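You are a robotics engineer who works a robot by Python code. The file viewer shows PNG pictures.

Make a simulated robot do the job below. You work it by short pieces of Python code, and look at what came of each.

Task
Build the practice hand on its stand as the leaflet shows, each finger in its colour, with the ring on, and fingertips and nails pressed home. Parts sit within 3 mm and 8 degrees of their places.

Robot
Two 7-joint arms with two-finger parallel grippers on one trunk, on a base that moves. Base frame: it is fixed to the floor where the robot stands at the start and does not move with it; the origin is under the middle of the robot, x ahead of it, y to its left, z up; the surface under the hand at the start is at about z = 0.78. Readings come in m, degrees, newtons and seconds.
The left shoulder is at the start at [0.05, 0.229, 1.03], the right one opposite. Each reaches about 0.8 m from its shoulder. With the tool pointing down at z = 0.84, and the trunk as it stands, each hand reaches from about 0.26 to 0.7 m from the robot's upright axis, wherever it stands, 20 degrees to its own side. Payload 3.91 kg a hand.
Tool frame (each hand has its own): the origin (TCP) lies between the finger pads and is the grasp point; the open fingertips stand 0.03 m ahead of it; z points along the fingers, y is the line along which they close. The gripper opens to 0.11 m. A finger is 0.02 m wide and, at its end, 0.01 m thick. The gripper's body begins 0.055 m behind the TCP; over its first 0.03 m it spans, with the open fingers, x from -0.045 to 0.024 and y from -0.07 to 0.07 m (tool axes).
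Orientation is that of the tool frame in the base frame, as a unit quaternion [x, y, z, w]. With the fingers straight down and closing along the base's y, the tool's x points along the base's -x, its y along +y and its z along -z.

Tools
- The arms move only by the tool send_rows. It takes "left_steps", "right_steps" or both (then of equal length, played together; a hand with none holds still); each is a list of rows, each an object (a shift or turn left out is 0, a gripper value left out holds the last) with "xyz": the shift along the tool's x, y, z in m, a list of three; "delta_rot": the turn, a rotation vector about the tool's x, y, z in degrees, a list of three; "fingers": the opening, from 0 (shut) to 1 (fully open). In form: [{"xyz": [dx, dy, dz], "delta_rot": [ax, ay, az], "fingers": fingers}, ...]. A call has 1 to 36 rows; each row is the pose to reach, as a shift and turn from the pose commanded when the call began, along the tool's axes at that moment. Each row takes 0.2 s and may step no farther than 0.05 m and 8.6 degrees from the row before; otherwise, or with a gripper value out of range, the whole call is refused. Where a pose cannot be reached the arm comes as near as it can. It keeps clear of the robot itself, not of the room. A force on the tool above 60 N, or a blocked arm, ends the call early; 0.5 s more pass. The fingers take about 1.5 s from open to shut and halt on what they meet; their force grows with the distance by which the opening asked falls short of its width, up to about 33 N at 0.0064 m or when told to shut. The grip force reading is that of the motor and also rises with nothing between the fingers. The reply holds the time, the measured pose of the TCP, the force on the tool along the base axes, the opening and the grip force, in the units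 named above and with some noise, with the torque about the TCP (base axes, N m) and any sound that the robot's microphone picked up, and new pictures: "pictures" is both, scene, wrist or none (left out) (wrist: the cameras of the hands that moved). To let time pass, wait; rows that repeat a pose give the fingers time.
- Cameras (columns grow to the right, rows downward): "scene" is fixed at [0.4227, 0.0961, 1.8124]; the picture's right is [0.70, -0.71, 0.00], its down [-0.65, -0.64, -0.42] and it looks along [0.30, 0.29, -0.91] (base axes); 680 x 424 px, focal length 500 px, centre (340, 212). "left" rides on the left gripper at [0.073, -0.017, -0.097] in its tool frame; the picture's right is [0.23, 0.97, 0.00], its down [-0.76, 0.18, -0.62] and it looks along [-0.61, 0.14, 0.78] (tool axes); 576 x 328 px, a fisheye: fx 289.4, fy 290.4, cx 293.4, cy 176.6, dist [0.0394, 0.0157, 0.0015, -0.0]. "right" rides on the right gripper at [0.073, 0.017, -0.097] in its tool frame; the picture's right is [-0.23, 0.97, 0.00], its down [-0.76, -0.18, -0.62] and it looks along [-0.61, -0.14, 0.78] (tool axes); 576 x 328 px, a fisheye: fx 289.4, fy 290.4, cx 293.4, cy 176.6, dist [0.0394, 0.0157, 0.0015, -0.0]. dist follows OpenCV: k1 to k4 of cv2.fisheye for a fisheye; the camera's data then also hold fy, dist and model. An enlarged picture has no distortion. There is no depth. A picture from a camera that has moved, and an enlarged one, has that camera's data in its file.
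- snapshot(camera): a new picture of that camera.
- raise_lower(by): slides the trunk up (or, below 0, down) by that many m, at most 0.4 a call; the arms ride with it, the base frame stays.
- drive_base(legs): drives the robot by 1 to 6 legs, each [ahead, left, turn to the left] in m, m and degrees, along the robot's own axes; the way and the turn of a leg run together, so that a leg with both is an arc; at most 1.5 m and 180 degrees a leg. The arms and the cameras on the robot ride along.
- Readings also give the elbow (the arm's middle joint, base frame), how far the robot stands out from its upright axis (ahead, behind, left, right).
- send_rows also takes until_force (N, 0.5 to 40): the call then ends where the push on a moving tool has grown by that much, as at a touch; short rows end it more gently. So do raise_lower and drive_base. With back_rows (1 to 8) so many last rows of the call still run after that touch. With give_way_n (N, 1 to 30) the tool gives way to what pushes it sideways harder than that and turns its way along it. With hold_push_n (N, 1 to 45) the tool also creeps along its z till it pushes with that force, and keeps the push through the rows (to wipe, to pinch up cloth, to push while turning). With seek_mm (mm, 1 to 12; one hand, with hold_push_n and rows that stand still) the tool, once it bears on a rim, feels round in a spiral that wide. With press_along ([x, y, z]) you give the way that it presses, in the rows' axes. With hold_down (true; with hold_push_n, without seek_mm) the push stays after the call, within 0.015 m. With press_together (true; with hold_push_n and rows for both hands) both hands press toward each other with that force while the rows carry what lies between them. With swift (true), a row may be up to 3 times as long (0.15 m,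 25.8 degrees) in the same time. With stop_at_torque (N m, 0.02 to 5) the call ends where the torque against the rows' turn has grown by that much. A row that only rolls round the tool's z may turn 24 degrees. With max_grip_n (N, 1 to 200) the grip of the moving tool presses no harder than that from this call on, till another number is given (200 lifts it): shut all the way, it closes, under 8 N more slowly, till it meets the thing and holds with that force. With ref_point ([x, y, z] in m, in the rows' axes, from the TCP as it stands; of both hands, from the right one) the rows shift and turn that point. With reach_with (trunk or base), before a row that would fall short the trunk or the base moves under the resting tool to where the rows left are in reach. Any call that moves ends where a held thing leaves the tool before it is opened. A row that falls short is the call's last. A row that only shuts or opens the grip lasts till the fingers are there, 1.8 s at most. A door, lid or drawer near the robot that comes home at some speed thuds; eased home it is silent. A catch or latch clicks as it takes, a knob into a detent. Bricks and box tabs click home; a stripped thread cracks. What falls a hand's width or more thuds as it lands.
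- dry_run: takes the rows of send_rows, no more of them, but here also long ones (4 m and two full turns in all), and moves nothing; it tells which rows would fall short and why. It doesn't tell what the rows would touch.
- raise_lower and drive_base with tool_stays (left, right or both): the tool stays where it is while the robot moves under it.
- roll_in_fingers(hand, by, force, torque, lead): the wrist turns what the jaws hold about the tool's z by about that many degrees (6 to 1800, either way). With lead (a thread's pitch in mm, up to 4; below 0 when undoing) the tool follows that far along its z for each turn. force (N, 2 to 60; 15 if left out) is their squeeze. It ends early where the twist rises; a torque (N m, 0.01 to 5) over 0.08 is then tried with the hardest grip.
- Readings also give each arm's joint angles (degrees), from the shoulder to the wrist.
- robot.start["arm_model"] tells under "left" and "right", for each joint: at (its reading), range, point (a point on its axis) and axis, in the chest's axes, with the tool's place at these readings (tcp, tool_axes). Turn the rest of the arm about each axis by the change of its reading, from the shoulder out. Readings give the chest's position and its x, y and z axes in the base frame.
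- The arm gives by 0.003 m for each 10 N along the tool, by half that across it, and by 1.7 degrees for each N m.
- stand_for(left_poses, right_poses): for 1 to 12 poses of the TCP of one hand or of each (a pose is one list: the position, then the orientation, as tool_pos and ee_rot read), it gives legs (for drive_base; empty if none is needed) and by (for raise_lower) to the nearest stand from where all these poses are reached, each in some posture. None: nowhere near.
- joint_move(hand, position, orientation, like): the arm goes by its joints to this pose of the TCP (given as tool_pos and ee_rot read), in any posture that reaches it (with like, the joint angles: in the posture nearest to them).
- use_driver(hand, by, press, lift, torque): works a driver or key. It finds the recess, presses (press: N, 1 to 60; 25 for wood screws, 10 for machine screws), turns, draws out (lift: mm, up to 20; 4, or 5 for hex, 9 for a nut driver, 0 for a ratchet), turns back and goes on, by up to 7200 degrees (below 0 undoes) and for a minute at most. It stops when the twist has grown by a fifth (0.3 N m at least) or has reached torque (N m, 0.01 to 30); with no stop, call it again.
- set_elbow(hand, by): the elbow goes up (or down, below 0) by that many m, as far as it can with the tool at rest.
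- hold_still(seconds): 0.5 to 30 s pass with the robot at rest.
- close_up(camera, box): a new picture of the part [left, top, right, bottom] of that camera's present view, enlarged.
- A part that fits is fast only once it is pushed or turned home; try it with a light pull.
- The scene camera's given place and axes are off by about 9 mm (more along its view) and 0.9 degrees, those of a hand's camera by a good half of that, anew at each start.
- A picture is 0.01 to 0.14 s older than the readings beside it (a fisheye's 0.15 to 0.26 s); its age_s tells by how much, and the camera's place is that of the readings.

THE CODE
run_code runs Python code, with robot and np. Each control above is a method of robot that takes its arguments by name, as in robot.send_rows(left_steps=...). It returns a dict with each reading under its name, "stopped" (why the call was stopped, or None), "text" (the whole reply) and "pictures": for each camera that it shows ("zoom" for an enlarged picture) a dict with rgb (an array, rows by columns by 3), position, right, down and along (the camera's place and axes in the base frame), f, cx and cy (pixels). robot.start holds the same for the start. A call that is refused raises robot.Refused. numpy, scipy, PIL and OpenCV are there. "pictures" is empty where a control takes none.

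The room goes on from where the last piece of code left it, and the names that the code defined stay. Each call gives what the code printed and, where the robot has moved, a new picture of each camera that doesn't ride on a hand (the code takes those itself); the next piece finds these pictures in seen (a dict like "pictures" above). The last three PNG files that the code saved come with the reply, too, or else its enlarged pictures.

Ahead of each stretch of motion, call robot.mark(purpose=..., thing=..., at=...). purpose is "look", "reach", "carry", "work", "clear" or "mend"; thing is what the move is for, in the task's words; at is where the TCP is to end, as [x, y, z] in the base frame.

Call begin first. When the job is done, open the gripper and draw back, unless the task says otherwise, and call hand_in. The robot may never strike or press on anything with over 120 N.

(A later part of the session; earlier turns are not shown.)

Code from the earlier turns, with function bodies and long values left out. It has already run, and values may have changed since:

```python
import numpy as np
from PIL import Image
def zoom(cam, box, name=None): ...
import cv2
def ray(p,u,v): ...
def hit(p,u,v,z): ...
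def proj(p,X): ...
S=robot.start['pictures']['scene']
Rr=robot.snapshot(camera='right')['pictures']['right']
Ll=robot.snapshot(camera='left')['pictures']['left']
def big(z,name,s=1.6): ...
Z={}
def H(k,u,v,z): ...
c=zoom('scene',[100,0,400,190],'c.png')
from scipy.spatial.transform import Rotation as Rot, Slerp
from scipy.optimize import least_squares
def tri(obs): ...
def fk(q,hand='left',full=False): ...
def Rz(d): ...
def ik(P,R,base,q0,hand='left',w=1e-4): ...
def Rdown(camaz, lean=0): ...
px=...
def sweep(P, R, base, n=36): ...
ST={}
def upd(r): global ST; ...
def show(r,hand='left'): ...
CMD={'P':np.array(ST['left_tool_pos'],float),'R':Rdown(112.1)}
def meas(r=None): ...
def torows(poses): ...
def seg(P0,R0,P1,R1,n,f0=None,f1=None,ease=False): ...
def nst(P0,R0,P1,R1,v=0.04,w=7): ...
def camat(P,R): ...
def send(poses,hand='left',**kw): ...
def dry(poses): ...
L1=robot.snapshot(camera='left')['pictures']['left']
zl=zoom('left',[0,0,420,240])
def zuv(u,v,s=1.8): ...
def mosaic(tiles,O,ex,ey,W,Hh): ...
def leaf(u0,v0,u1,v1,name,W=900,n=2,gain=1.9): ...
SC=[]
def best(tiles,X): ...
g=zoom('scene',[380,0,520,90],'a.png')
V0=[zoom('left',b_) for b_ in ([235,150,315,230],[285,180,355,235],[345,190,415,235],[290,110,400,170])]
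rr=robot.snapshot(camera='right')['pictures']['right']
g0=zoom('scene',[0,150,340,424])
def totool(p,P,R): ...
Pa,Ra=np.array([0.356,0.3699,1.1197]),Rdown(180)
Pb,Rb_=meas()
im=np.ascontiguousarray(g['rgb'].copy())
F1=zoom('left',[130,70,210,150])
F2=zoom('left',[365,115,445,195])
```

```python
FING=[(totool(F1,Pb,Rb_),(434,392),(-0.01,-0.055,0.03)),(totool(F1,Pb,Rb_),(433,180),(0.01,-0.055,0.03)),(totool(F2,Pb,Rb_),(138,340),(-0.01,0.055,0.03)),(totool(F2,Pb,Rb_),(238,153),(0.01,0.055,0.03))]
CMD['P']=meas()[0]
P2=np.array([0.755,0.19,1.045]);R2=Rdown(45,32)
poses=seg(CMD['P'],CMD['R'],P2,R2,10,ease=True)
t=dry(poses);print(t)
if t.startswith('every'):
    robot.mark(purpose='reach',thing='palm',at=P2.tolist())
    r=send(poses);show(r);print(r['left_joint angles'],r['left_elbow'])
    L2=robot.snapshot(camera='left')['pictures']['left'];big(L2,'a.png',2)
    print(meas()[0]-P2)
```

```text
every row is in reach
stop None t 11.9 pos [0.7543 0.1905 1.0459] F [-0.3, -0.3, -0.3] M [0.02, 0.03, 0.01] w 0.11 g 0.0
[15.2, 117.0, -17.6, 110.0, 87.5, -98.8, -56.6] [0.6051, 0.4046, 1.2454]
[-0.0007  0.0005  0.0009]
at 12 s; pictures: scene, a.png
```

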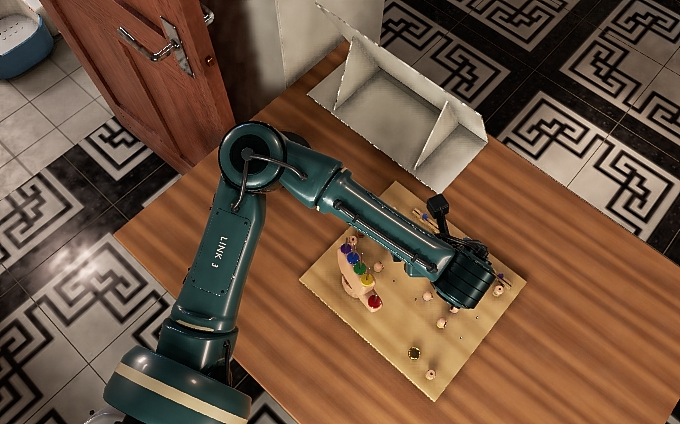

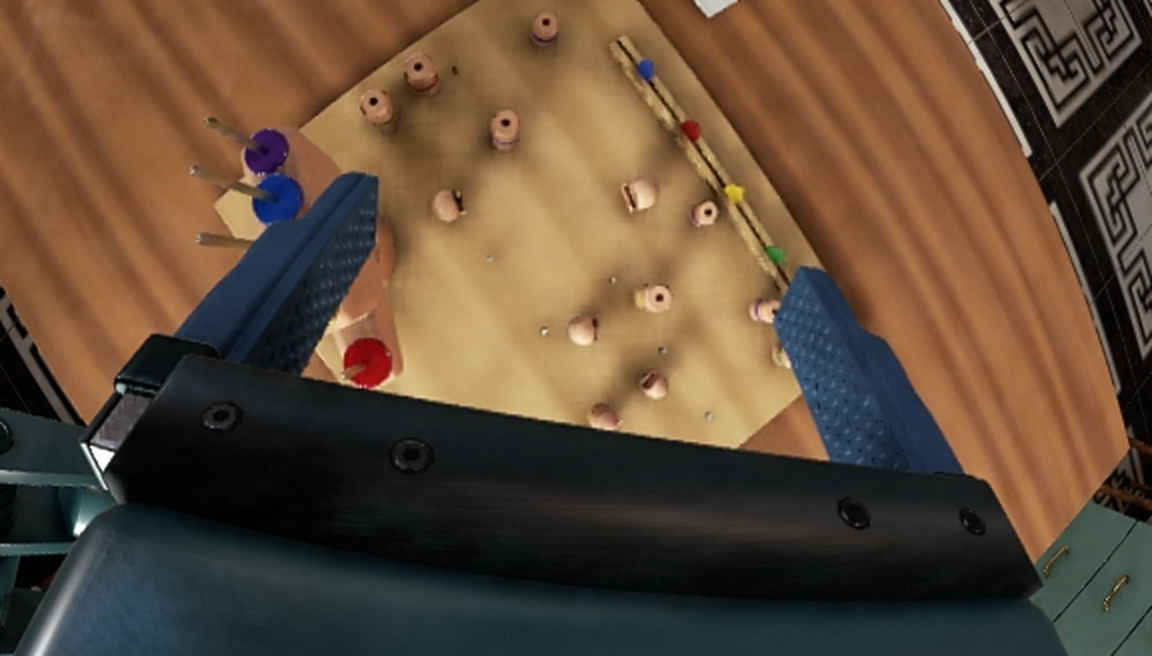

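```python
def camR(p): 
    M=np.c_[p['right'],p['down'],p['along']];U,_,Vt=np.linalg.svd(M);return U@Vt
CAL={'left':np.zeros(6),'scene':np.zeros(6)}
def fix(p,cam=None):
    cam=cam or p.get('cam') or ('scene' if p['position'][2]>1.7 else 'left')
    q=dict(p);R=camR(p);d=CAL[cam]
    q['position']=p['position']+R@d[:3];R=R@Rot.from_rotvec(d[3:]).as_matrix()
    q['right'],q['down'],q['along']=R[:,0],R[:,1],R[:,2];q['raw']=p;return q
def lz(u,v,h=24):
    u=float(np.clip(u,1,575));v=float(np.clip(v,1,327))
    return zoom('left',[int(max(0,round(u-h))),int(max(0,round(v-h))),int(min(576,round(u+h))),int(min(328,round(v+h)))])
def sheetimg(ims,name,cols=4,size=380,labels=None):
    rows=(len(ims)+cols-1)//cols;W=np.zeros((rows*size,cols*size,3),np.uint8)
    for i,im in enumerate(ims):
        im=cv2.resize(np.ascontiguousarray(im),(size,size),interpolation=cv2.INTER_CUBIC)
        if labels: cv2.putText(im,str(labels[i]),(4,16),0,0.55,(255,255,255),1)
        W[(i//cols)*size:(i//cols+1)*size,(i%cols)*size:(i%cols+1)*size]=im
    Image.fromarray(W).save(name)
def crop(t,uv,h):
    return cv2.getRectSubPix(np.ascontiguousarray(t['rgb']),(2*h+1,2*h+1),(float(uv[0]),float(uv[1])))
def darkblob(t,uv,rad):
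    g=cv2.GaussianBlur(t['rgb'][...,0].astype(np.float32),(0,0),0.8)
    yy,xx=np.mgrid[:g.shape[0],:g.shape[1]];m=(xx-uv[0])**2+(yy-uv[1])**2<rad**2
    gs=cv2.GaussianBlur(g,(0,0),2);gs[~m]=999;j,i=np.unravel_index(gs.argmin(),gs.shape)
    m2=(xx-i)**2+(yy-j)**2<(1.2*rad)**2
    hi=np.percentile(g[m2],65);lo=gs.min();th=lo+0.6*(hi-lo)
    n,lab=cv2.connectedComponents((g<th).astype(np.uint8));b=(lab==lab[j,i]).astype(np.uint8)
    cs=max(cv2.findContours(b,cv2.RETR_EXTERNAL,cv2.CHAIN_APPROX_NONE)[0],key=len)
    b2=np.zeros_like(b);cv2.fillPoly(b2,[cv2.convexHull(cs)],1);ys,xs=np.nonzero(b2)
    e=cv2.fitEllipse(cs)
    return np.array([xs.mean(),ys.mean()]),e
OBS=[]  # (name, cam, viewid, picture, uv)
approx=dict(blueS=(546,22),red1=(420,67),greenL=(374,107),blueL=(506,122),yellowL=(659,298),purpleS=(708,212))
ims=[];T2={}
for n,(u,v) in approx.items():
    t=lz(u/2,v/2);T2[n]=t;uv0=proj(t,L2['position']+ray(L2,u/2-.25,v/2-.25))
    uv,e=darkblob(t,uv0,30);OBS.append((n,'left',2,t,uv))
    im=t['rgb'].copy();cv2.ellipse(im,e,(0,255,0),1);ims.append(im[int(max(uv[1]-130,0)):int(max(uv[1]-130,0))+260,int(uv[0]-130):int(uv[0]+130)]);print(n,t['f'],t['position'],t['along'],e[1])
for n,(k,u,v) in px.items():
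    if n.startswith('tip') or n=='ring': continue
    t=Z[k];uv,e=darkblob(t,(u/1.6,v/1.6),12);OBS.append((n,'scene',0,t,uv))
    im=t['rgb'].copy();cv2.ellipse(im,e,(0,255,0),1);ims.append(crop({'rgb':im},uv,50))
sheetimg(ims,'a.png',5,280)
RT=[lz(125,85,42),lz(180,183,30)]
Image.fromarray(np.hstack([cv2.resize(t['rgb'],(864,864),interpolation=cv2.INTER_CUBIC) for t in RT])).save('b.png')
for n in approx: print(n,tri([(p,*uv) for m,c_,vi,p,uv in OBS if m==n]))
```

```text
blueS 2148.7 [0.7466 0.2096 1.1663] [ 0.0356 -0.1698 -0.9848] (32.26856231689453, 35.57370376586914)
red1 2148.7 [0.7466 0.2096 1.1663] [ 0.0356 -0.1698 -0.9848] (34.6572265625, 37.44147872924805)
greenL 2148.7 [0.7466 0.2096 1.1663] [ 0.0356 -0.1698 -0.9848] (35.936771392822266, 39.03013610839844)
blueL 2148.7 [0.7466 0.2096 1.1663] [ 0.0356 -0.1698 -0.9848] (33.865318298339844, 36.11730194091797)
yellowL 2148.7 [0.7466 0.2096 1.1663] [ 0.0356 -0.1698 -0.9848] (30.040611267089844, 31.241024017333984)
purpleS 2148.7 [0.7466 0.2096 1.1663] [ 0.0356 -0.1698 -0.9848] (27.791154861450195, 30.5565128326416)
blueS (array([0.8736, 0.3618, 0.7314]), [0.007304506211252428, 0.007304506211252282])
red1 (array([0.7728, 0.3733, 0.7606]), [0.005144844973235171, 0.005144844973235104])
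greenL (array([0.7341, 0.3642, 0.7766]), [0.004309214887167218, 0.00430921488716733])
blueL (array([0.8079, 0.3115, 0.7316]), [0.002598583766373676, 0.0025985837663736926])
yellowL (array([0.8195, 0.1487, 0.7661]), [0.007801344117630173, 0.007801344117630313])
purpleS (array([0.8881, 0.177 , 0.7471]), [0.009089705156921693, 0.00908970515692166])
at 12 s; pictures: a.png, b.png
```

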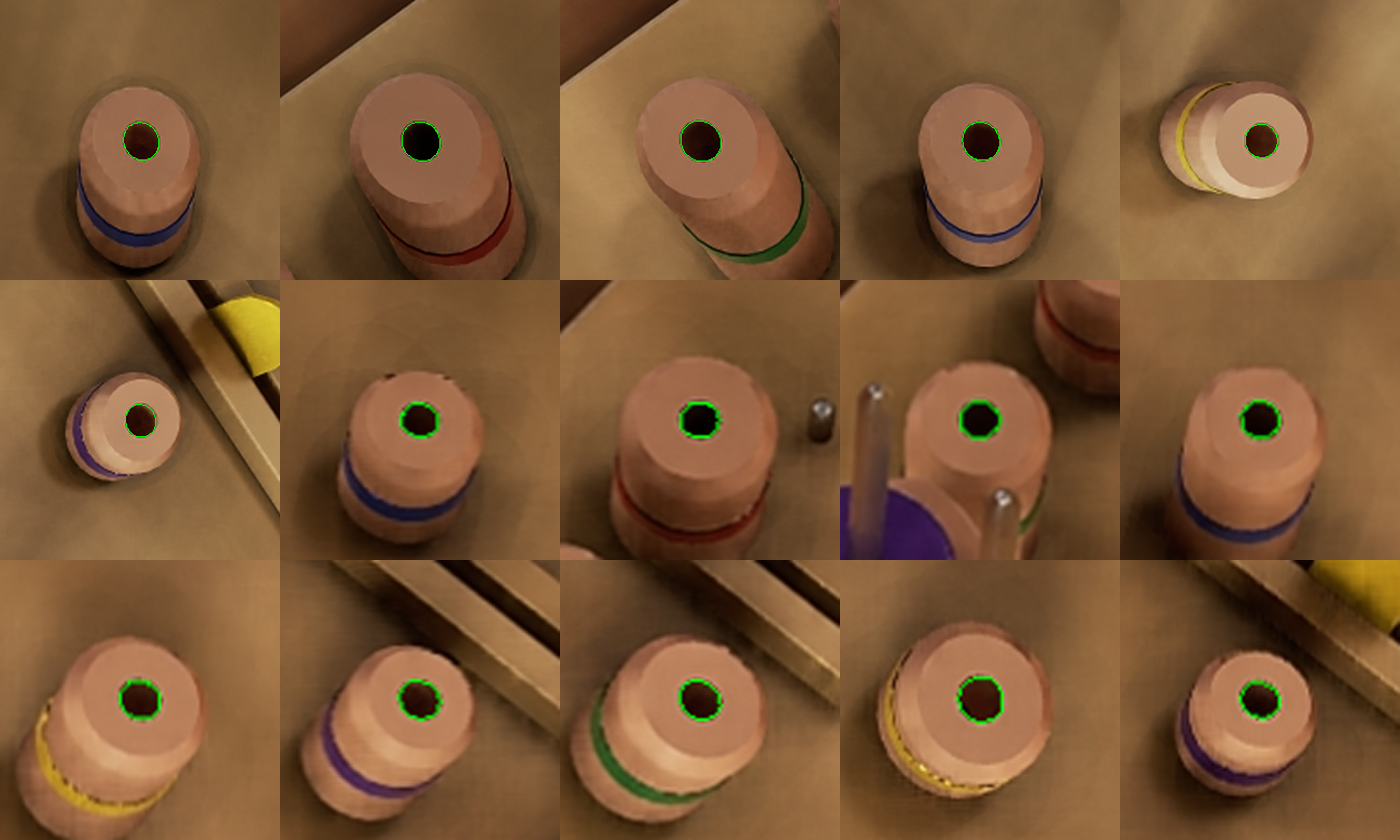

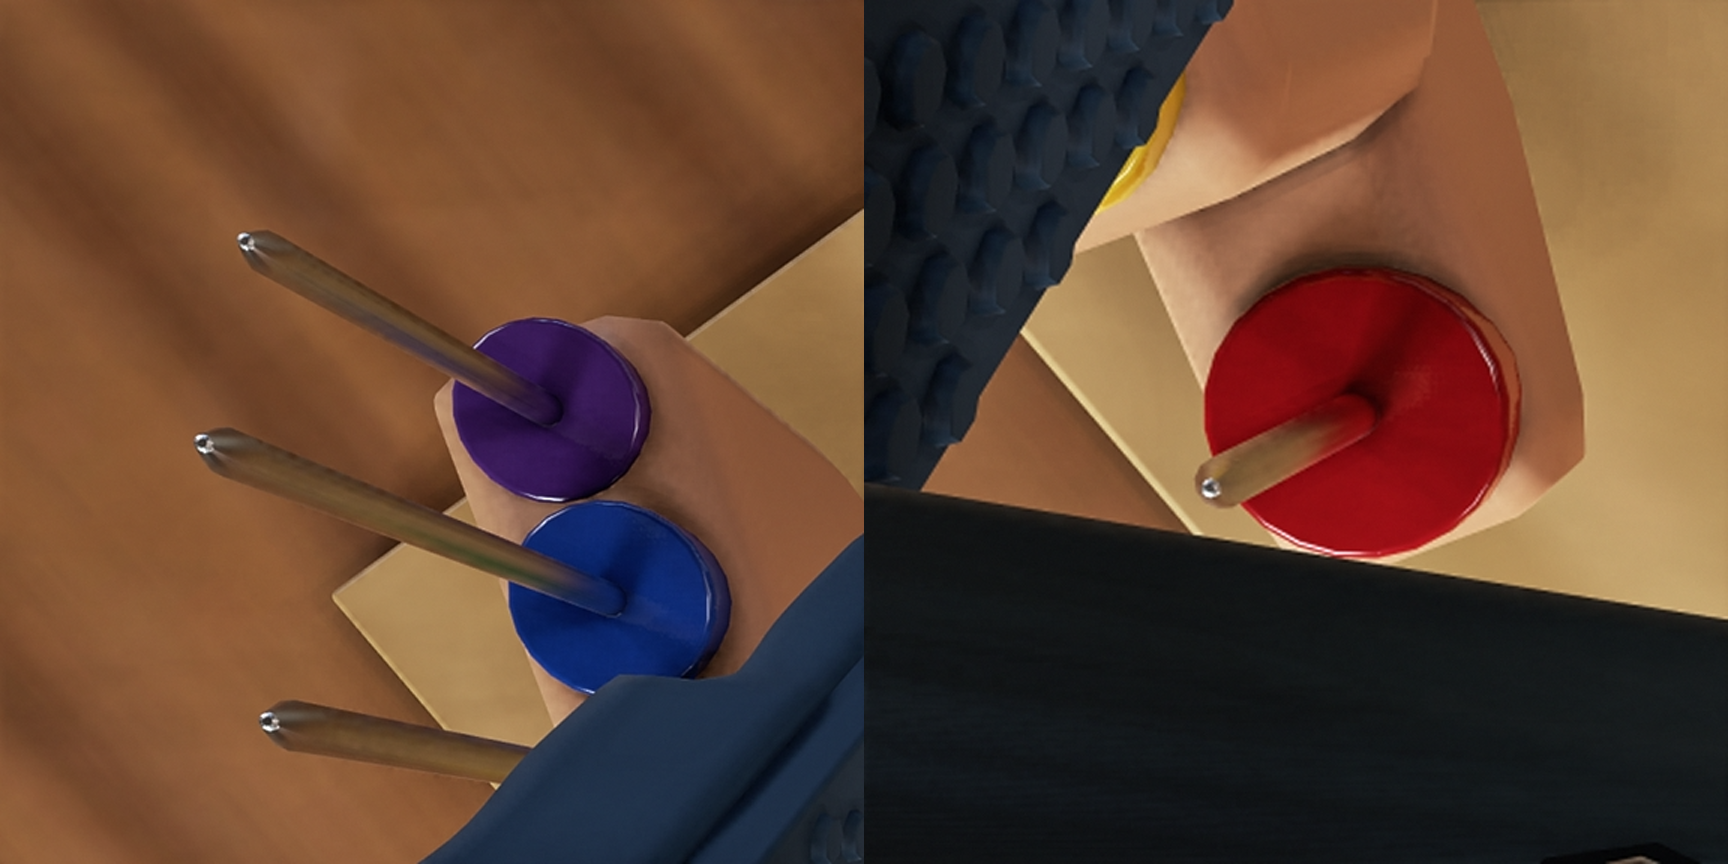

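```python
def sc(u,v,s): return np.array([(u+.5)/s-.5,(v+.5)/s-.5])
for n,t,uv in [('rodP',RT[0],(246,241)),('rodB',RT[0],(204,443)),('rodG',RT[0],(268,721)),('rodR',RT[1],(348,487)),('colP',RT[0],(548,408)),('colB',RT[0],(613,597)),('colR',RT[1],(494,411)),('c00',RT[0],(333,598))]:
    OBS.append((n,'left',2,t,sc(*uv,1.5)))
for n,k,uv in [('rodP','a',(210,365)),('rodB','f',(482,37)),('rodG','f',(551,123)),('rodY','f',(613,254)),('rodR','f',(678,502)),('colP','f',(404,76)),('colB','f',(466,162)),('colG','f',(529,255)),('colY','f',(592,357)),('colR','f',(662,556))]:
    OBS.append((n,'scene',0,Z[k],sc(*uv,1.6)))
ims=[];CR=[]
for X in [(0.583,0.377,0.78),(0.9087,0.3911,0.78),(0.878,0.315,0.79),(0.9194,0.026,0.78),(0.598,0.0137,0.78)]:
    t,q=best(SC,np.array(X));q=np.round(q);CR.append((t,q));ims.append(crop(t,q,50))
for uv in [(306,22),(303,3),(280,3)]:
    t=lz(*uv);CR.append((t,None));ims.append(t['rgb'])
sheetimg(ims,'a.png',4,404)
Image.fromarray(np.hstack([CR[5][0]['rgb'],CR[6][0]['rgb'],V0[1]['rgb']])).save('b.png')
```

```text
at 12 s; pictures: a.png, b.png
```

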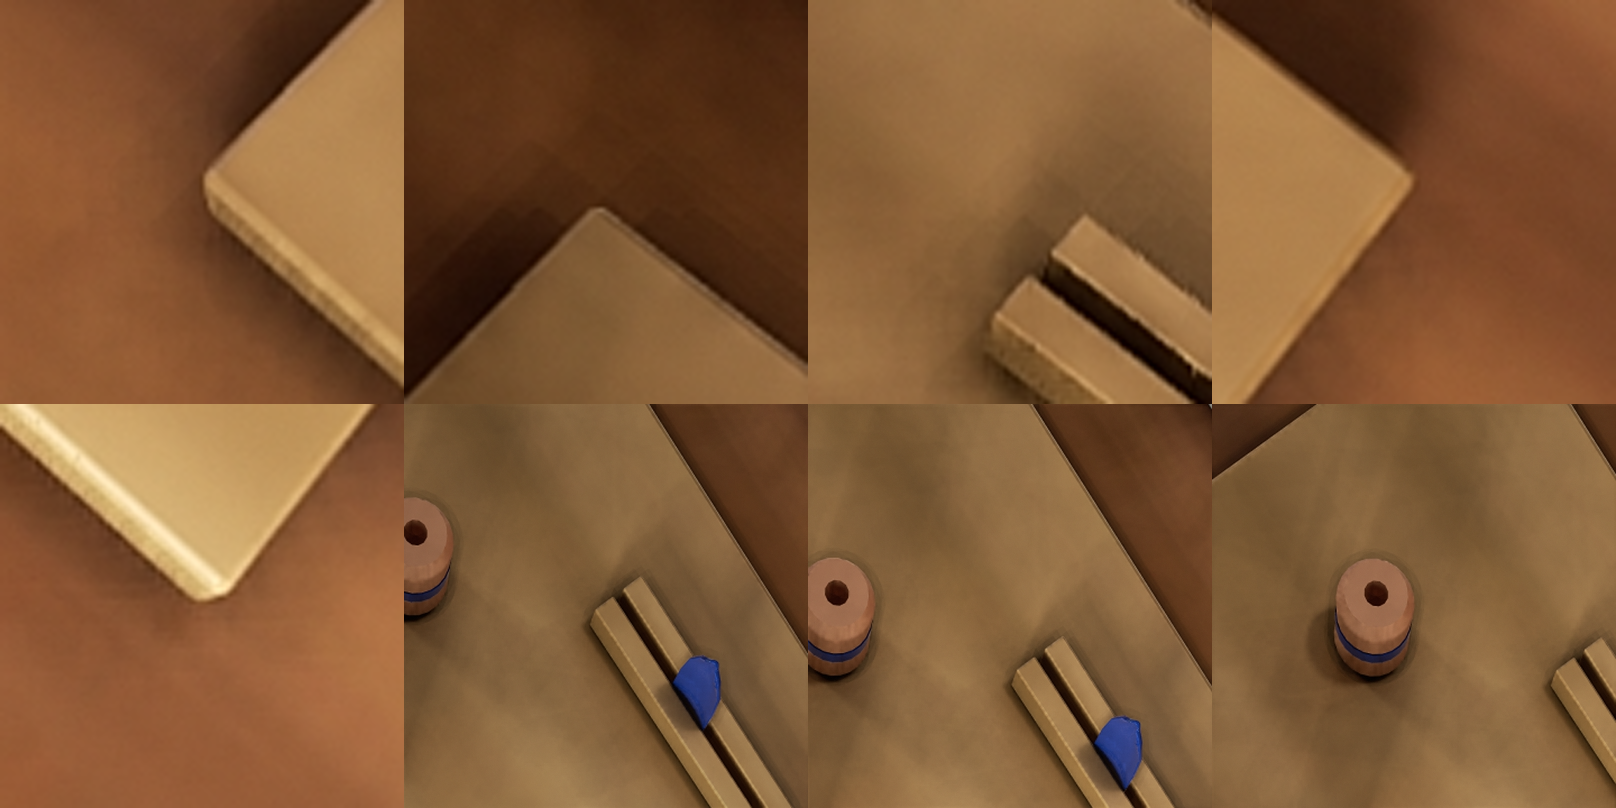

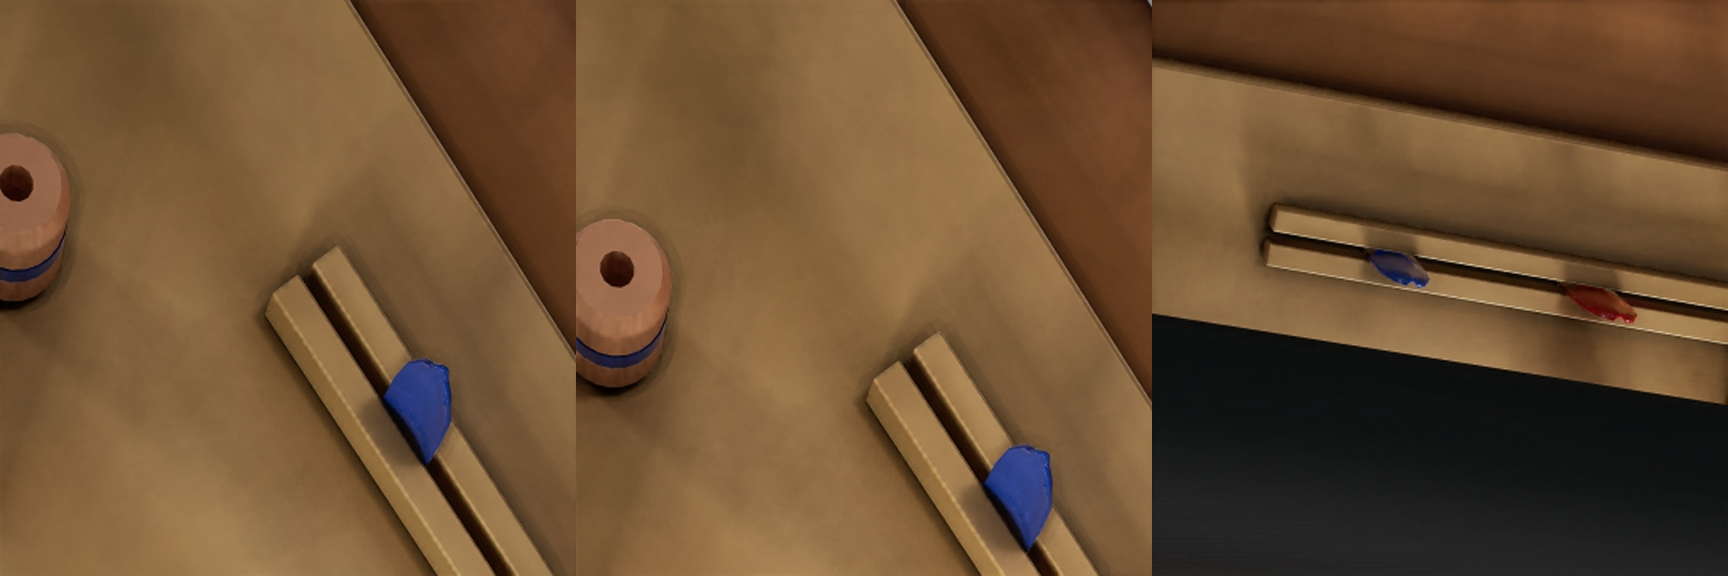

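```python
def cr(i,u,v): t,q=CR[i];return t,q+sc(u,v,4)-50
OBS+=[('rk1','scene',0,*cr(2,277,215)),('rk2','scene',0,*cr(2,185,318)),('c10','scene',0,*cr(1,194,207)),('c00','scene',0,*cr(0,205,178)),
 ('rk1','left',2,CR[5][0],np.array([338,246.])),('rk2','left',2,CR[5][0],np.array([272,297.])),('rk1','left',1,V0[1],np.array([123,205.])),('rk2','left',1,V0[1],np.array([116,265.])),('c10','left',1,V0[0],np.array([161,162.]))]
PTS={};VIEWD={}
CONS=[('xy','rodP','colP'),('xy','rodB','colB'),('xy','rodR','colR'),('xy','rodG','colG'),('xy','rodY','colY'),('z','c00','c10'),('z','rk1','rk2')]
def ba(verbose=True,sigv=0.0002,sigr=0.04):
    names=sorted({o[0] for o in OBS if len({p[2] for p in OBS if p[0]==o[0]})>=2})
    views=sorted({o[2] for o in OBS if o[1]=='left'})
    ob=[o for o in OBS if o[0] in names]
    X0=[PTS.get(n,tri([(fix(p),*uv) for m,c_,vi,p,uv in ob if m==n])[0]) for n in names]
    x0=np.r_[CAL['left'],CAL['scene'],np.zeros(6*len(views)),np.ravel(X0),[0.03,0.01]]
    nv=len(views);ni={n:i for i,n in enumerate(names)};vi_={v:i for i,v in enumerate(views)}
    Rg=np.array([camR(o[3]) for o in ob]);Pg=np.array([o[3]['position'] for o in ob])
    nrm_=np.array([[(o[4][0]-o[3]['cx'])/o[3]['f'],(o[4][1]-o[3]['cy'])/o[3]['f']] for o in ob])
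    isL=np.array([o[1]=='left' for o in ob]);iv=np.array([vi_.get(o[2],0) for o in ob]);ip=np.array([ni[o[0]] for o in ob])
    sg=np.where(isL,0.0006,0.00025)
    def res(x,parts=False):
        cl,cs=x[:6],x[6:12];vd=x[12:12+6*nv].reshape(-1,6);X=x[12+6*nv:-2].reshape(-1,3)
        d=np.where(isL[:,None],cl+vd[iv],cs)
        Xc=np.einsum('nji,nj->ni',Rg,X[ip]-Pg)-d[:,:3];Xc=Rot.from_rotvec(d[:,3:]).inv().apply(Xc)
        e=(Xc[:,:2]/Xc[:,2:]-nrm_)
        r=[(e/sg[:,None]).ravel(),cl[:3]/0.004,cl[3:]/np.radians(0.5),cs[:3]/0.009,cs[3:]/np.radians(0.9),(vd[:,:3]/sigv).ravel(),(vd[:,3:]/np.radians(sigr)).ravel()]
        fe=[]
        for p,uv,Xt in FING:
            Xt=np.array([np.sign(Xt[0])*x[-1],Xt[1],x[-2]]);Xc_=Rot.from_rotvec(cl[3:]).inv().apply(camR(p).T@(Xt-p['position'])-cl[:3])
            fe+=list((Xc_[:2]/Xc_[2]-np.array([uv[0]-p['cx'],uv[1]-p['cy']])/p['f'])/0.003)
        r+=[np.array(fe),np.array([(x[-2]-0.03)/0.001,(x[-1]-0.01)/0.0005])]
        for k,a_,b_ in CONS:
            if a_ in ni and b_ in ni:
                dd=X[ni[a_]]-X[ni[b_]];r.append(dd[:2]/0.0002 if k=='xy' else dd[2:]/0.0003)
        if parts: return e*Xc[:,2:]*1000,np.array(fe)
        return np.concatenate(r)
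    s=least_squares(res,x0,x_scale=0.001,loss='soft_l1',f_scale=2)
    x=s.x;CAL['left']=x[:6];CAL['scene']=x[6:12]
    for n in names: PTS[n]=x[12+6*nv+3*ni[n]:][:3].copy()
    for v in views: VIEWD[v]=x[12+6*vi_[v]:][:6]
    cov=np.linalg.inv(s.jac.T@s.jac);sd=np.sqrt(np.diag(cov));e,fe=res(x,True)
    print('left',x[:3]*1000,np.degrees(x[3:6]),'sd',sd[:3]*1000,np.degrees(sd[3:6]));print('scene',x[6:9]*1000,np.degrees(x[9:12]),'fing',x[-2:],fe.round(1))
    print('rms mm',np.sqrt((e**2).mean()),'worst',[(ob[i][0],ob[i][2],e[i].round(2).tolist()) for i in np.argsort(-np.abs(e).max(1))[:4]])
    if verbose:
        for n in names: print(n,PTS[n],(sd[12+6*nv+3*ni[n]:][:3]*1000).round(1))
ba()
```

```text
left [-0.4385  4.4844 -0.5135] [0.1191 0.2281 0.3364] sd [0.5739 0.7559 0.9116] [0.1359 0.1771 0.1487]
scene [  0.2905 -11.8899   8.1514] [-0.0545  0.8302 -0.4418] fing [0.0297 0.0098] [ 0.   0.5 -0.1  0.1  0.1 -0.4  0.1 -0.5]
rms mm 0.0962075114976816 worst [('rk2', 1, [-0.42, -0.19]), ('colB', 0, [-0.0, -0.31]), ('rk1', 1, [0.29, 0.21]), ('c00', 0, [0.08, 0.17])]
blueL [0.7951 0.2886 0.8231] [0.8 1.  2.4]
blueS [0.8561 0.3356 0.8087] [1.1 1.3 2.7]
c00 [0.6043 0.3731 0.7844] [1.4 1.4 1.5]
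c10 [0.9262 0.3873 0.7844] [1.  1.2 1.4]
colB [0.6805 0.296  0.9234] [0.8 0.9 1.5]
colP [0.6864 0.3195 0.9175] [0.8 1.  1.5]
colR [0.6601 0.2163 0.8749] [0.9 0.7 1.7]
greenL [0.7369 0.3446 0.8274] [0.9 1.2 1.8]
purpleS [0.8775 0.1737 0.801 ] [1.2 0.7 3.4]
red1 [0.7713 0.3514 0.8171] [0.9 1.2 2. ]
rk1 [0.9019 0.3061 0.793 ] [0.9 1.  1.6]
rk2 [0.8877 0.3049 0.7932] [0.8 1.  1.6]
rodB [0.6806 0.2959 0.9951] [0.8 0.8 1.3]
rodG [0.6746 0.2724 1.0043] [0.8 0.7 1.3]
rodP [0.6864 0.3196 0.9726] [0.8 0.9 1.4]
rodR [0.6602 0.2163 0.9172] [0.9 0.7 1.6]
yellowL [0.8143 0.1483 0.8196] [0.7 0.6 2.6]
at 12 s; pictures: none, as the robot has not moved
```

```python
d=PTS['colP']-PTS['colR'];AZP=np.degrees(np.arctan2(d[1],d[0]));erow=np.r_[d[:2]/np.linalg.norm(d[:2]),0]
WC=(PTS['rodB']+PTS['rodG'])/2;print(AZP,WC)
Rg=Rdown(AZP,45);Pg=np.r_[WC[:2],0.898]-erow*0.024
Ppre=Pg-Rg[:,2]*0.11
poses=seg(CMD['P'],CMD['R'],Ppre,Rg,7,1.0,0.85,ease=True)
t=dry(poses+seg(Ppre,Rg,Pg,Rg,4));print(t,Pg,Ppre)
if t.startswith('every'):
    robot.mark(purpose='reach',thing='palm',at=Pg.tolist())
    r=send(poses);show(r);print(r['left_joint angles'],r['left_elbow'])
    L3=robot.snapshot(camera='left')['pictures']['left'];big(L3,'a.png',2)
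    print(meas()[0]-Ppre,np.degrees(Rot.from_matrix(meas()[1]@Rg.T).as_rotvec()))
```

```text
75.70913514808576 [0.6776 0.2842 0.9997]
every row is in reach [0.6717 0.2609 0.898 ] [0.6525 0.1855 0.9758]
stop None t 14.0 pos [0.6514 0.1875 0.9776] F [-0.8, -1.0, -0.1] M [0.02, 0.02, -0.02] w 0.093 g 0.0
[-18.8, 125.3, -1.9, 117.1, 105.5, -100.7, -9.1] [0.6151, 0.3116, 1.2696]
[-0.0011  0.002   0.0018] [ 0.2548 -0.1309  0.0905]
at 14 s; pictures: scene, a.png
```

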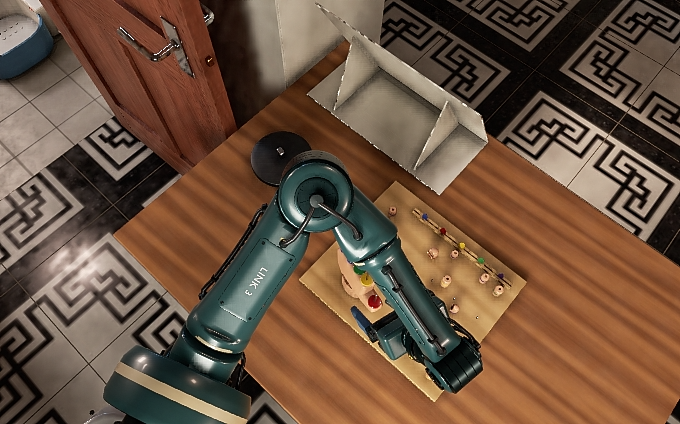

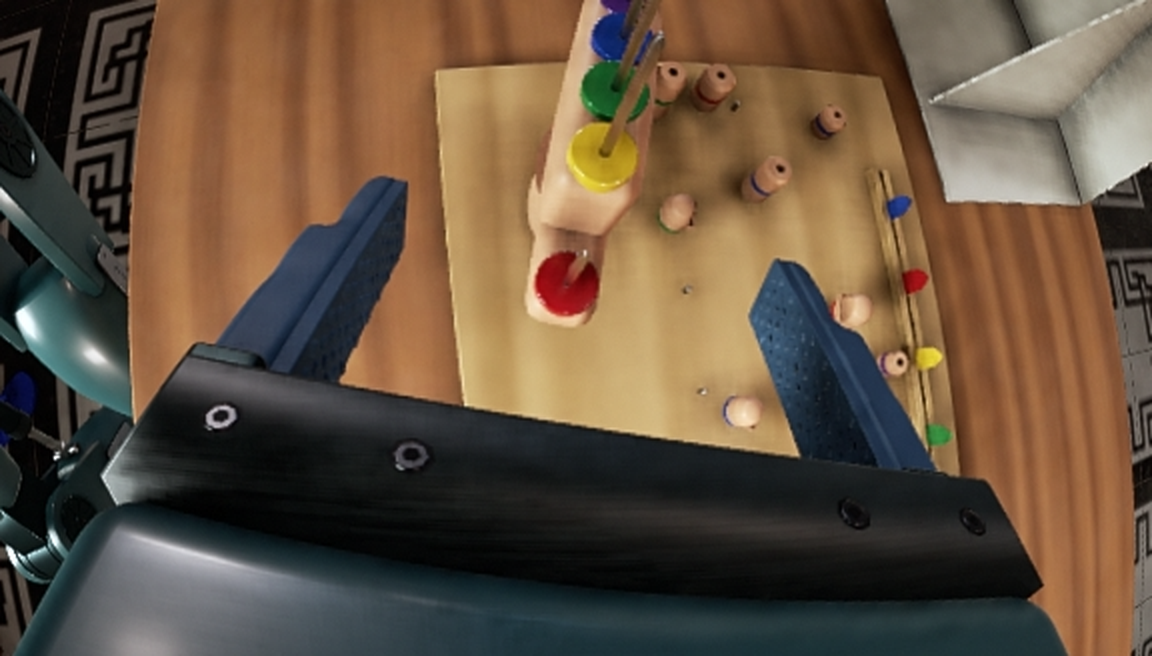

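```python
def rawproj(p,X): return proj(fix(p),X)
def vz(Lv,X,h=24):
    uv=proj(fix(Lv),X)
    # box is in the real picture, so use the corrected direction as seen by the real camera
    return lz(uv[0],uv[1],h)
def pose_of(p):
    Rc=camR(p);R=Rc@np.array([[0.2287,0.9735,0],[-0.7612,0.1789,-0.6233],[-0.6068,0.1424,0.782]]);U,_,Vt=np.linalg.svd(R);R=U@Vt
    return p['position']-R@np.array([0.073,-0.017,-0.097]),R
print(pose_of(L3)[0]-meas()[0], L3['position'])
def holes(Lv,vid,names,name='a.png',rad=30):
    ims=[]
    for n in names:
        t=vz(Lv,PTS[n]);uv0=proj(fix(t),PTS[n]);uv,e=darkblob(t,uv0,rad)
        OBS.append((n,'left',vid,t,uv));im=t['rgb'].copy();cv2.ellipse(im,e,(0,255,0),1);cv2.drawMarker(im,tuple(int(x) for x in uv0),(255,255,255),0,8)
        ims.append(crop({'rgb':im},uv,90))
    sheetimg(ims,name,5,270,names)
holes(L3,3,['greenL','red1','blueS','blueL','purpleS'])
MAN={}
def manual(Lv,vid,pts,name='b.png',h=50,cols=4):
    ims=[]
    for n,X in pts.items():
        t=vz(Lv,X);uv0=np.round(proj(fix(t),X));MAN[n]=(vid,t,uv0,h)
        ims.append(crop(t,uv0,h))
    sheetimg(ims,name,cols,404,list(pts))
def manadd(d,cols=4):
    for n,(u,v) in d.items():
        vid,t,uv0,h=MAN[n];OBS.append((n,'left',vid,t,uv0+sc(u%404,v%404,404/(2*h+1))-h))
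dy=ray(fix(Z['f']),*sc(613,254,1.6));Yx=PTS['rodG']-erow*0.0243
rodY=fix(Z['f'])['position']+dy*((Yx-fix(Z['f'])['position'])[:2]@dy[:2])/(dy[:2]@dy[:2]);print(rodY)
manual(L3,3,dict(rodY=rodY,rodR=PTS['rodR'],c00=PTS['c00'],c10=PTS['c10'],rk1=PTS['rk1'],rk2=PTS['rk2']),cols=3)
manual(L3,3,dict(colR=PTS['colR'],colY=np.r_[rodY[:2],0.9175],colG=np.r_[PTS['rodG'][:2],0.9234],colB=PTS['colB']),'c.png',h=201)
```

```text
[-0.0026 -0.0006 -0.0009] [0.6279 0.174  1.0968]
[0.6685 0.2491 0.989 ]
at 14 s; pictures: a.png, b.png, c.png
```

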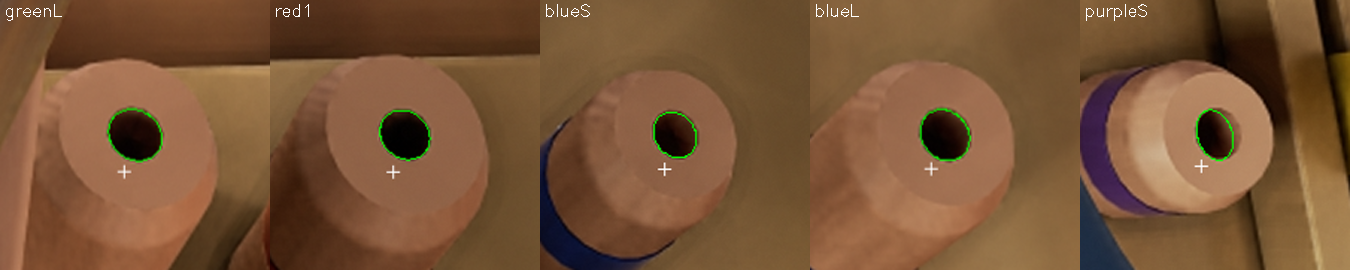

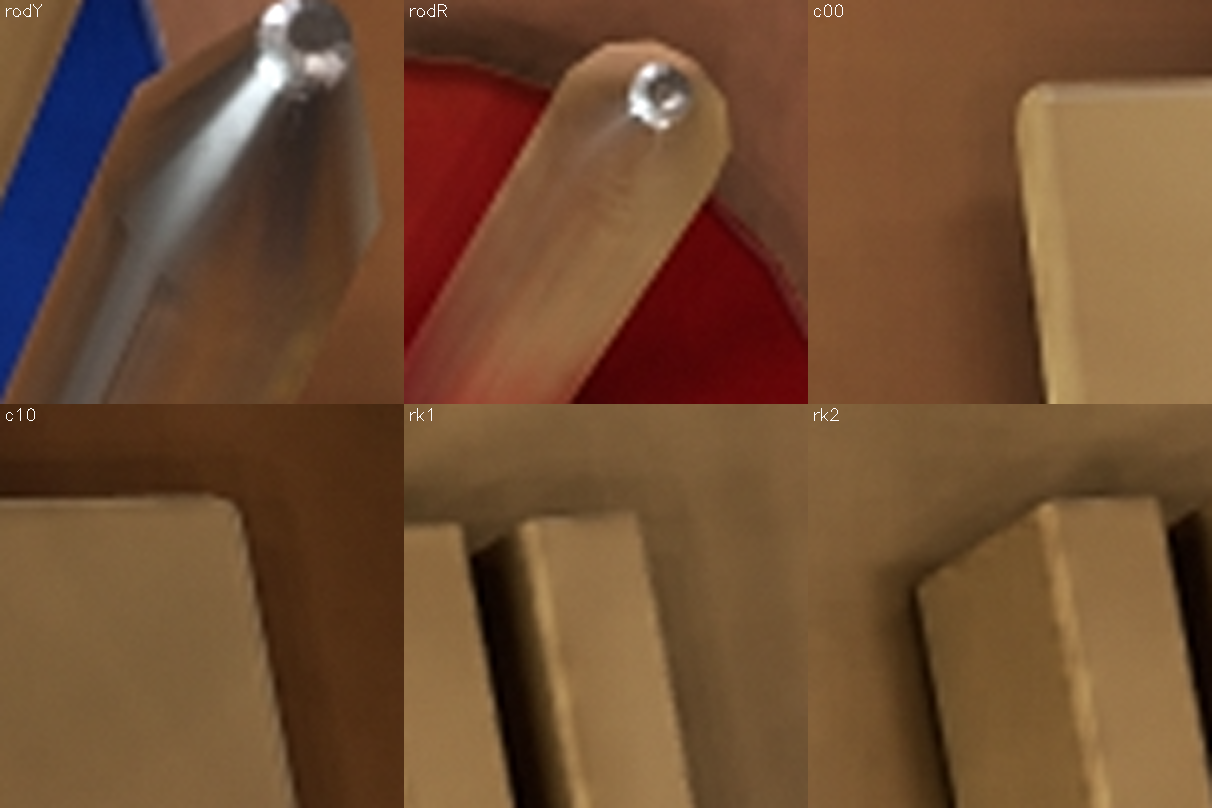

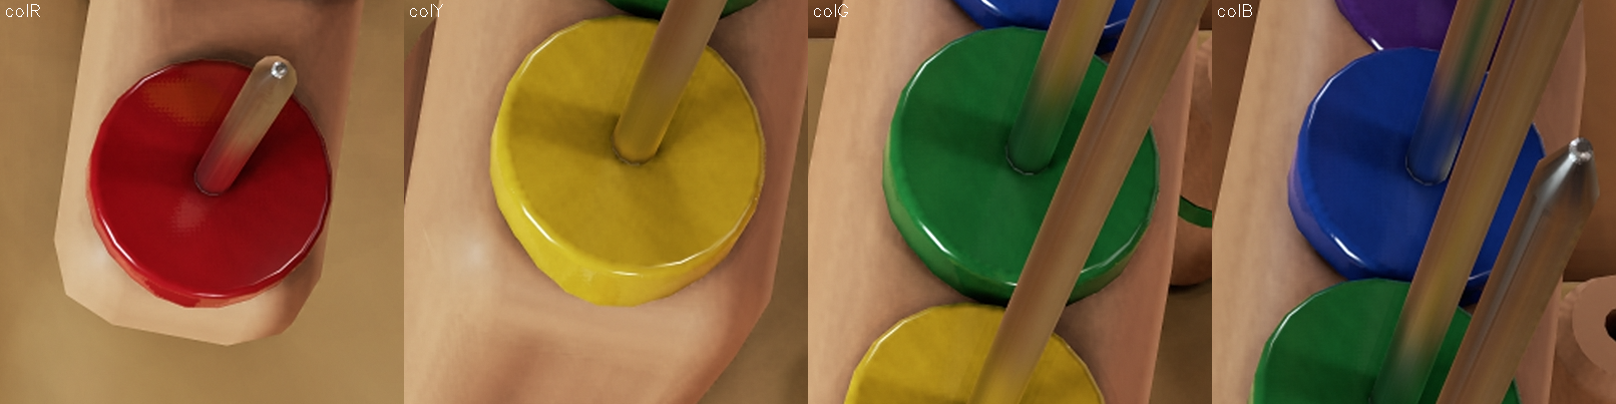

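```python
r=robot.snapshot(camera='left');print(r.keys());print(r['text'][:600]);p=r['pictures']['left'];print(p['position'],p['along'],p['age_s'])
print(L3['position'],L3['along'],MAN['colB'][1]['position'],OBS[-1][3]['position'])
print(pose_of(L2)[0]-np.array([0.7543,0.1905,1.0459]),pose_of(L1)[0]-np.array([0.9879,0.383,1.1648]),pose_of(Ll)[0]-np.array([0.356,0.3699,1.1197]))
print(pose_of(p)[0]-Ppre,np.degrees(Rot.from_matrix(pose_of(p)[1]@Rg.T).as_rotvec()))
```

```text
dict_keys(['stopped', 'text', 'taken', 'pictures'])
taken
[0.6279 0.174  1.0968] [ 0.1706  0.0902 -0.9812] 0.17
[0.6279 0.174  1.0968] [ 0.1706  0.0902 -0.9812] [0.6279 0.174  1.0968] [0.6279 0.174  1.0968]
[-0.0024 -0.0001 -0.0006] [-0.0015  0.0011 -0.0016] [-0.0018  0.0002 -0.0014]
[-0.0037  0.0014  0.0009] [ 0.2838 -0.1268  0.1496]
at 14 s; pictures: none, as the robot has not moved
```

```python
print(Rr['position']-np.array([0.4154,-0.0369,1.1164]), rr['position']-np.array([0.2399,-0.1516,1.1968]),Rdown(112.1).T@(rr['position']-np.array([0.2399,-0.1516,1.1968])))
manadd(dict(rodY=(318,26),rodR=(661,95),c00=(1030,90),c10=(233,499),rk1=(638,512),rk2=(1044,500)))
manadd(dict(colR=(212,177),colY=(636,143),colG=(1029,153),colB=(1428,162)))
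OBS[:]=[o for o in OBS if not(o[0]=='purpleS' and o[2]==3)]
ba(False);print({k:np.r_[v[:3]*1000,np.degrees(v[3:])].round(2) for k,v in VIEWD.items()})
ba(True,0.0015,0.15);print({k:np.r_[v[:3]*1000,np.degrees(v[3:])].round(2) for k,v in VIEWD.items()})
```

```text
[-0.0725  0.017   0.0977] [-0.0097  0.0742  0.0962] [ 0.0724  0.0189 -0.0962]
left [-0.6672  4.8603 -1.8995] [-0.0776  0.2892  0.3737] sd [0.3137 0.6475 0.8435] [0.0982 0.0777 0.1223]
scene [  2.564  -12.508   12.5162] [-0.0427  0.7542 -0.4431] fing [0.0284 0.0098] [ 0.4  0.6  0.3  0.2 -0.1 -0.6 -0.1 -0.7]
rms mm 0.10996789290335707 worst [('rk1', 1, [0.41, 0.22]), ('rk2', 1, [-0.36, -0.2]), ('colB', 0, [-0.0, -0.35]), ('colY', 0, [0.0, -0.32])]
{1: array([ 0.02,  0.05,  0.  , -0.02,  0.01, -0.  ]), 2: array([-0.02, -0.18, -0.18,  0.22, -0.01, -0.01]), 3: array([-0.04,  0.18,  0.13, -0.1 ,  0.  ,  0.02])}
left [-0.5913  4.269  -0.5142] [0.0615 0.2975 0.2217] sd [0.452  0.7539 0.9148] [0.1603 0.1301 0.1836]
scene [  2.2484 -11.2694  10.6108] [ 0.0288  0.7357 -0.5943] fing [0.0298 0.0098] [ 0.1  0.3  0.1 -0.1 -0.1 -0.1  0.  -0.2]
rms mm 0.10608578839408615 worst [('rk1', 1, [0.42, 0.17]), ('rk2', 1, [-0.36, -0.22]), ('rodR', 0, [0.07, 0.34]), ('colB', 0, [-0.01, -0.33])]
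blueL [0.7956 0.2892 0.8246] [1.2 1.2 2.4]
blueS [0.8566 0.3366 0.8096] [1.4 1.4 2.5]
c00 [0.6055 0.3728 0.7866] [1.5 1.6 2.5]
c10 [0.9258 0.388  0.7866] [1.6 1.6 2.5]
colB [0.6812 0.296  0.9253] [1.1 1.2 1.9]
colG [0.6752 0.2724 0.9272] [1.1 1.2 1.9]
colP [0.687  0.3194 0.9193] [1.1 1.3 2. ]
colR [0.6611 0.2166 0.8765] [1.2 1.2 2.1]
colY [0.6695 0.249  0.9248] [1.1 1.2 2.1]
greenL [0.7374 0.3449 0.8288] [1.2 1.4 2.4]
purpleS [0.8776 0.1749 0.8038] [1.6 1.3 3.5]
red1 [0.7717 0.3518 0.8187] [1.2 1.4 2.4]
rk1 [0.9018 0.3069 0.7951] [1.5 1.4 2.5]
rk2 [0.8877 0.3058 0.7954] [1.5 1.4 2.5]
rodB [0.6812 0.2959 0.9966] [1.1 1.2 1.7]
rodG [0.6753 0.2724 1.0058] [1.1 1.2 1.7]
rodP [0.687  0.3194 0.9741] [1.1 1.3 1.8]
rodR [0.6611 0.2166 0.9185] [1.2 1.2 2. ]
rodY [0.6695 0.2491 0.99  ] [1.1 1.2 1.7]
yellowL [0.8149 0.1495 0.8219] [1.3 1.3 2.8]
{1: array([-0.75,  0.06, -0.04, -0.  , -0.07, -0.  ]), 2: array([ 0.25, -0.17, -0.67,  0.16,  0.01, -0.02]), 3: array([-0.32,  1.14,  0.34, -0.17,  0.06,  0.05])}
at 14 s; pictures: none, as the robot has not moved
```

```python
MN=np.array([[0.2287,0.9735,0],[-0.7612,0.1789,-0.6233],[-0.6068,0.1424,0.782]]);U,_,Vt=np.linalg.svd(MN);MN=U@Vt
C0=np.array([0.073,-0.017,-0.097])
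def intool(p):
    q=dict(p);q['position']=C0.copy();q['right'],q['down'],q['along']=MN;q['cam']='left';return q
FING=[(intool(p),uv,X) for p,uv,X in FING]
ba(False);print({k:np.r_[v[:3]*1000,np.degrees(v[3:])].round(2) for k,v in VIEWD.items()})
ba(False,0.001,0.1);print({k:np.r_[v[:3]*1000,np.degrees(v[3:])].round(2) for k,v in VIEWD.items()})
print(ST['text'])
```

```text
left [-2.2129  5.198   0.4752] [-0.0737  0.3179  0.3132] sd [0.3135 0.5844 0.7726] [0.0959 0.077  0.1161]
scene [  1.8641 -10.13    13.9677] [-0.0049  0.7277 -0.5133] fing [0.0294 0.0098] [ 0.3  0.4  0.3  0.  -0.3 -0.2 -0.1 -0.2]
rms mm 0.1092170699252775 worst [('rk1', 1, [0.44, 0.22]), ('colB', 0, [0.0, -0.34]), ('rk2', 1, [-0.33, -0.19]), ('colY', 0, [0.01, -0.31])]
{1: array([ 0.04,  0.06,  0.  , -0.02,  0.01, -0.  ]), 2: array([ 0.03, -0.2 , -0.17,  0.26, -0.01, -0.01]), 3: array([-0.1 ,  0.13,  0.13, -0.08, -0.01,  0.02])}
left [-2.155   5.1679  1.0572] [0.035  0.3109 0.2532] sd [0.3925 0.7199 0.894 ] [0.1382 0.1062 0.1671]
scene [ 1.2647 -9.8322 11.8663] [ 0.0106  0.7361 -0.5736] fing [0.0298 0.0098] [ 0.1  0.2  0.1 -0.2 -0.2 -0.  -0.  -0. ]
rms mm 0.10712936308011164 worst [('rk1', 1, [0.41, 0.17]), ('rk2', 1, [-0.36, -0.22]), ('rodR', 0, [0.07, 0.34]), ('colB', 0, [-0.01, -0.33])]
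{1: array([-0.18,  0.12,  0.02, -0.01, -0.02, -0.  ]), 2: array([ 0.36, -0.45, -0.51,  0.17, -0.01, -0.03]), 3: array([-0.5 ,  0.57,  0.27, -0.14,  0.03,  0.04])}
time_s: 14.0
left_tool_pos: [0.6514, 0.1875, 0.9776]
left_ee_rot: [0.728, 0.567, 0.304, -0.236]
left_contact_force: [-0.8, -1.0, -0.1]
left_moment: [0.02, 0.02, -0.02]
left_gripper_width: 0.093
left_finger_force: 0.0
left_joint angles: [-18.8, 125.3, -1.9, 117.1, 105.5, -100.7, -9.1]
left_elbow: [0.6151, 0.3116, 1.2696]
right_tool_pos: [0.2401, -0.1517, 1.1967]
right_ee_rot: [0.558, 0.83, 0.0, 0.0]
right_contact_force: [-0.1, 0.4, -0.7]
right_moment: [-0.01, -0.01, 0.0]
right_gripper_width: 0.11
right_finger_force: 0.0
right_joint angles: [116.9, 14.5, -74.6, 78.7, -66.5, 115.2, -106.9]
right_elbow: [-0.0265, -0.1542, 1.2552]
left joints allow a turn about the tool's z of: [160.0, -190.0]
trunk travel left (down, up): [-0.329, 0.174]
robot x, y, heading: [0.1203, 0.2507, -68.0]
stands out: [0.46, 0.295, 0.554, 0.356]
chest position: [0.1192, 0.2456, 1.1087]
chest axes: [[0.3758, -0.9267, -0.0002], [0.9267, 0.3758, 0.0001], [0.0, -0.0002, 1.0]]
at 14 s; pictures: none, as the robot has not moved
```

```python
t0=vz(L3,PTS['colR']);u0,_=darkblob(vz(L3,PTS['red1']),(288,288),60)
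r=upd(robot.hold_still(seconds=0.5));show(r)
t1=vz(L3,PTS['colR']);u1,_=darkblob(vz(L3,PTS['red1']),(288,288),60)
print(t0['position'],t1['position'],t0['along'],t1['along'],t1['age_s'],u0,u1)
print(cv2.phaseCorrelate(t0['rgb'][...,1].astype(np.float32),t1['rgb'][...,1].astype(np.float32)))
```

```text
stop None t 14.5 pos [0.6515 0.1876 0.9777] F [0.4, -0.4, 0.2] M [0.02, -0.03, 0.0] w 0.093 g 0.1
[0.6279 0.174  1.0968] [0.6281 0.1742 1.0969] [ 0.1706  0.0902 -0.9812] [ 0.1706  0.0898 -0.9812] 0.18 [284.468  288.5688] [279.5725 293.2078]
((-4.108400461088024, -0.17601883976152521), 0.9911537674474128)
at 14 s; pictures: scene, 216_zoom.png, 218_zoom.png, 219_zoom.png
```

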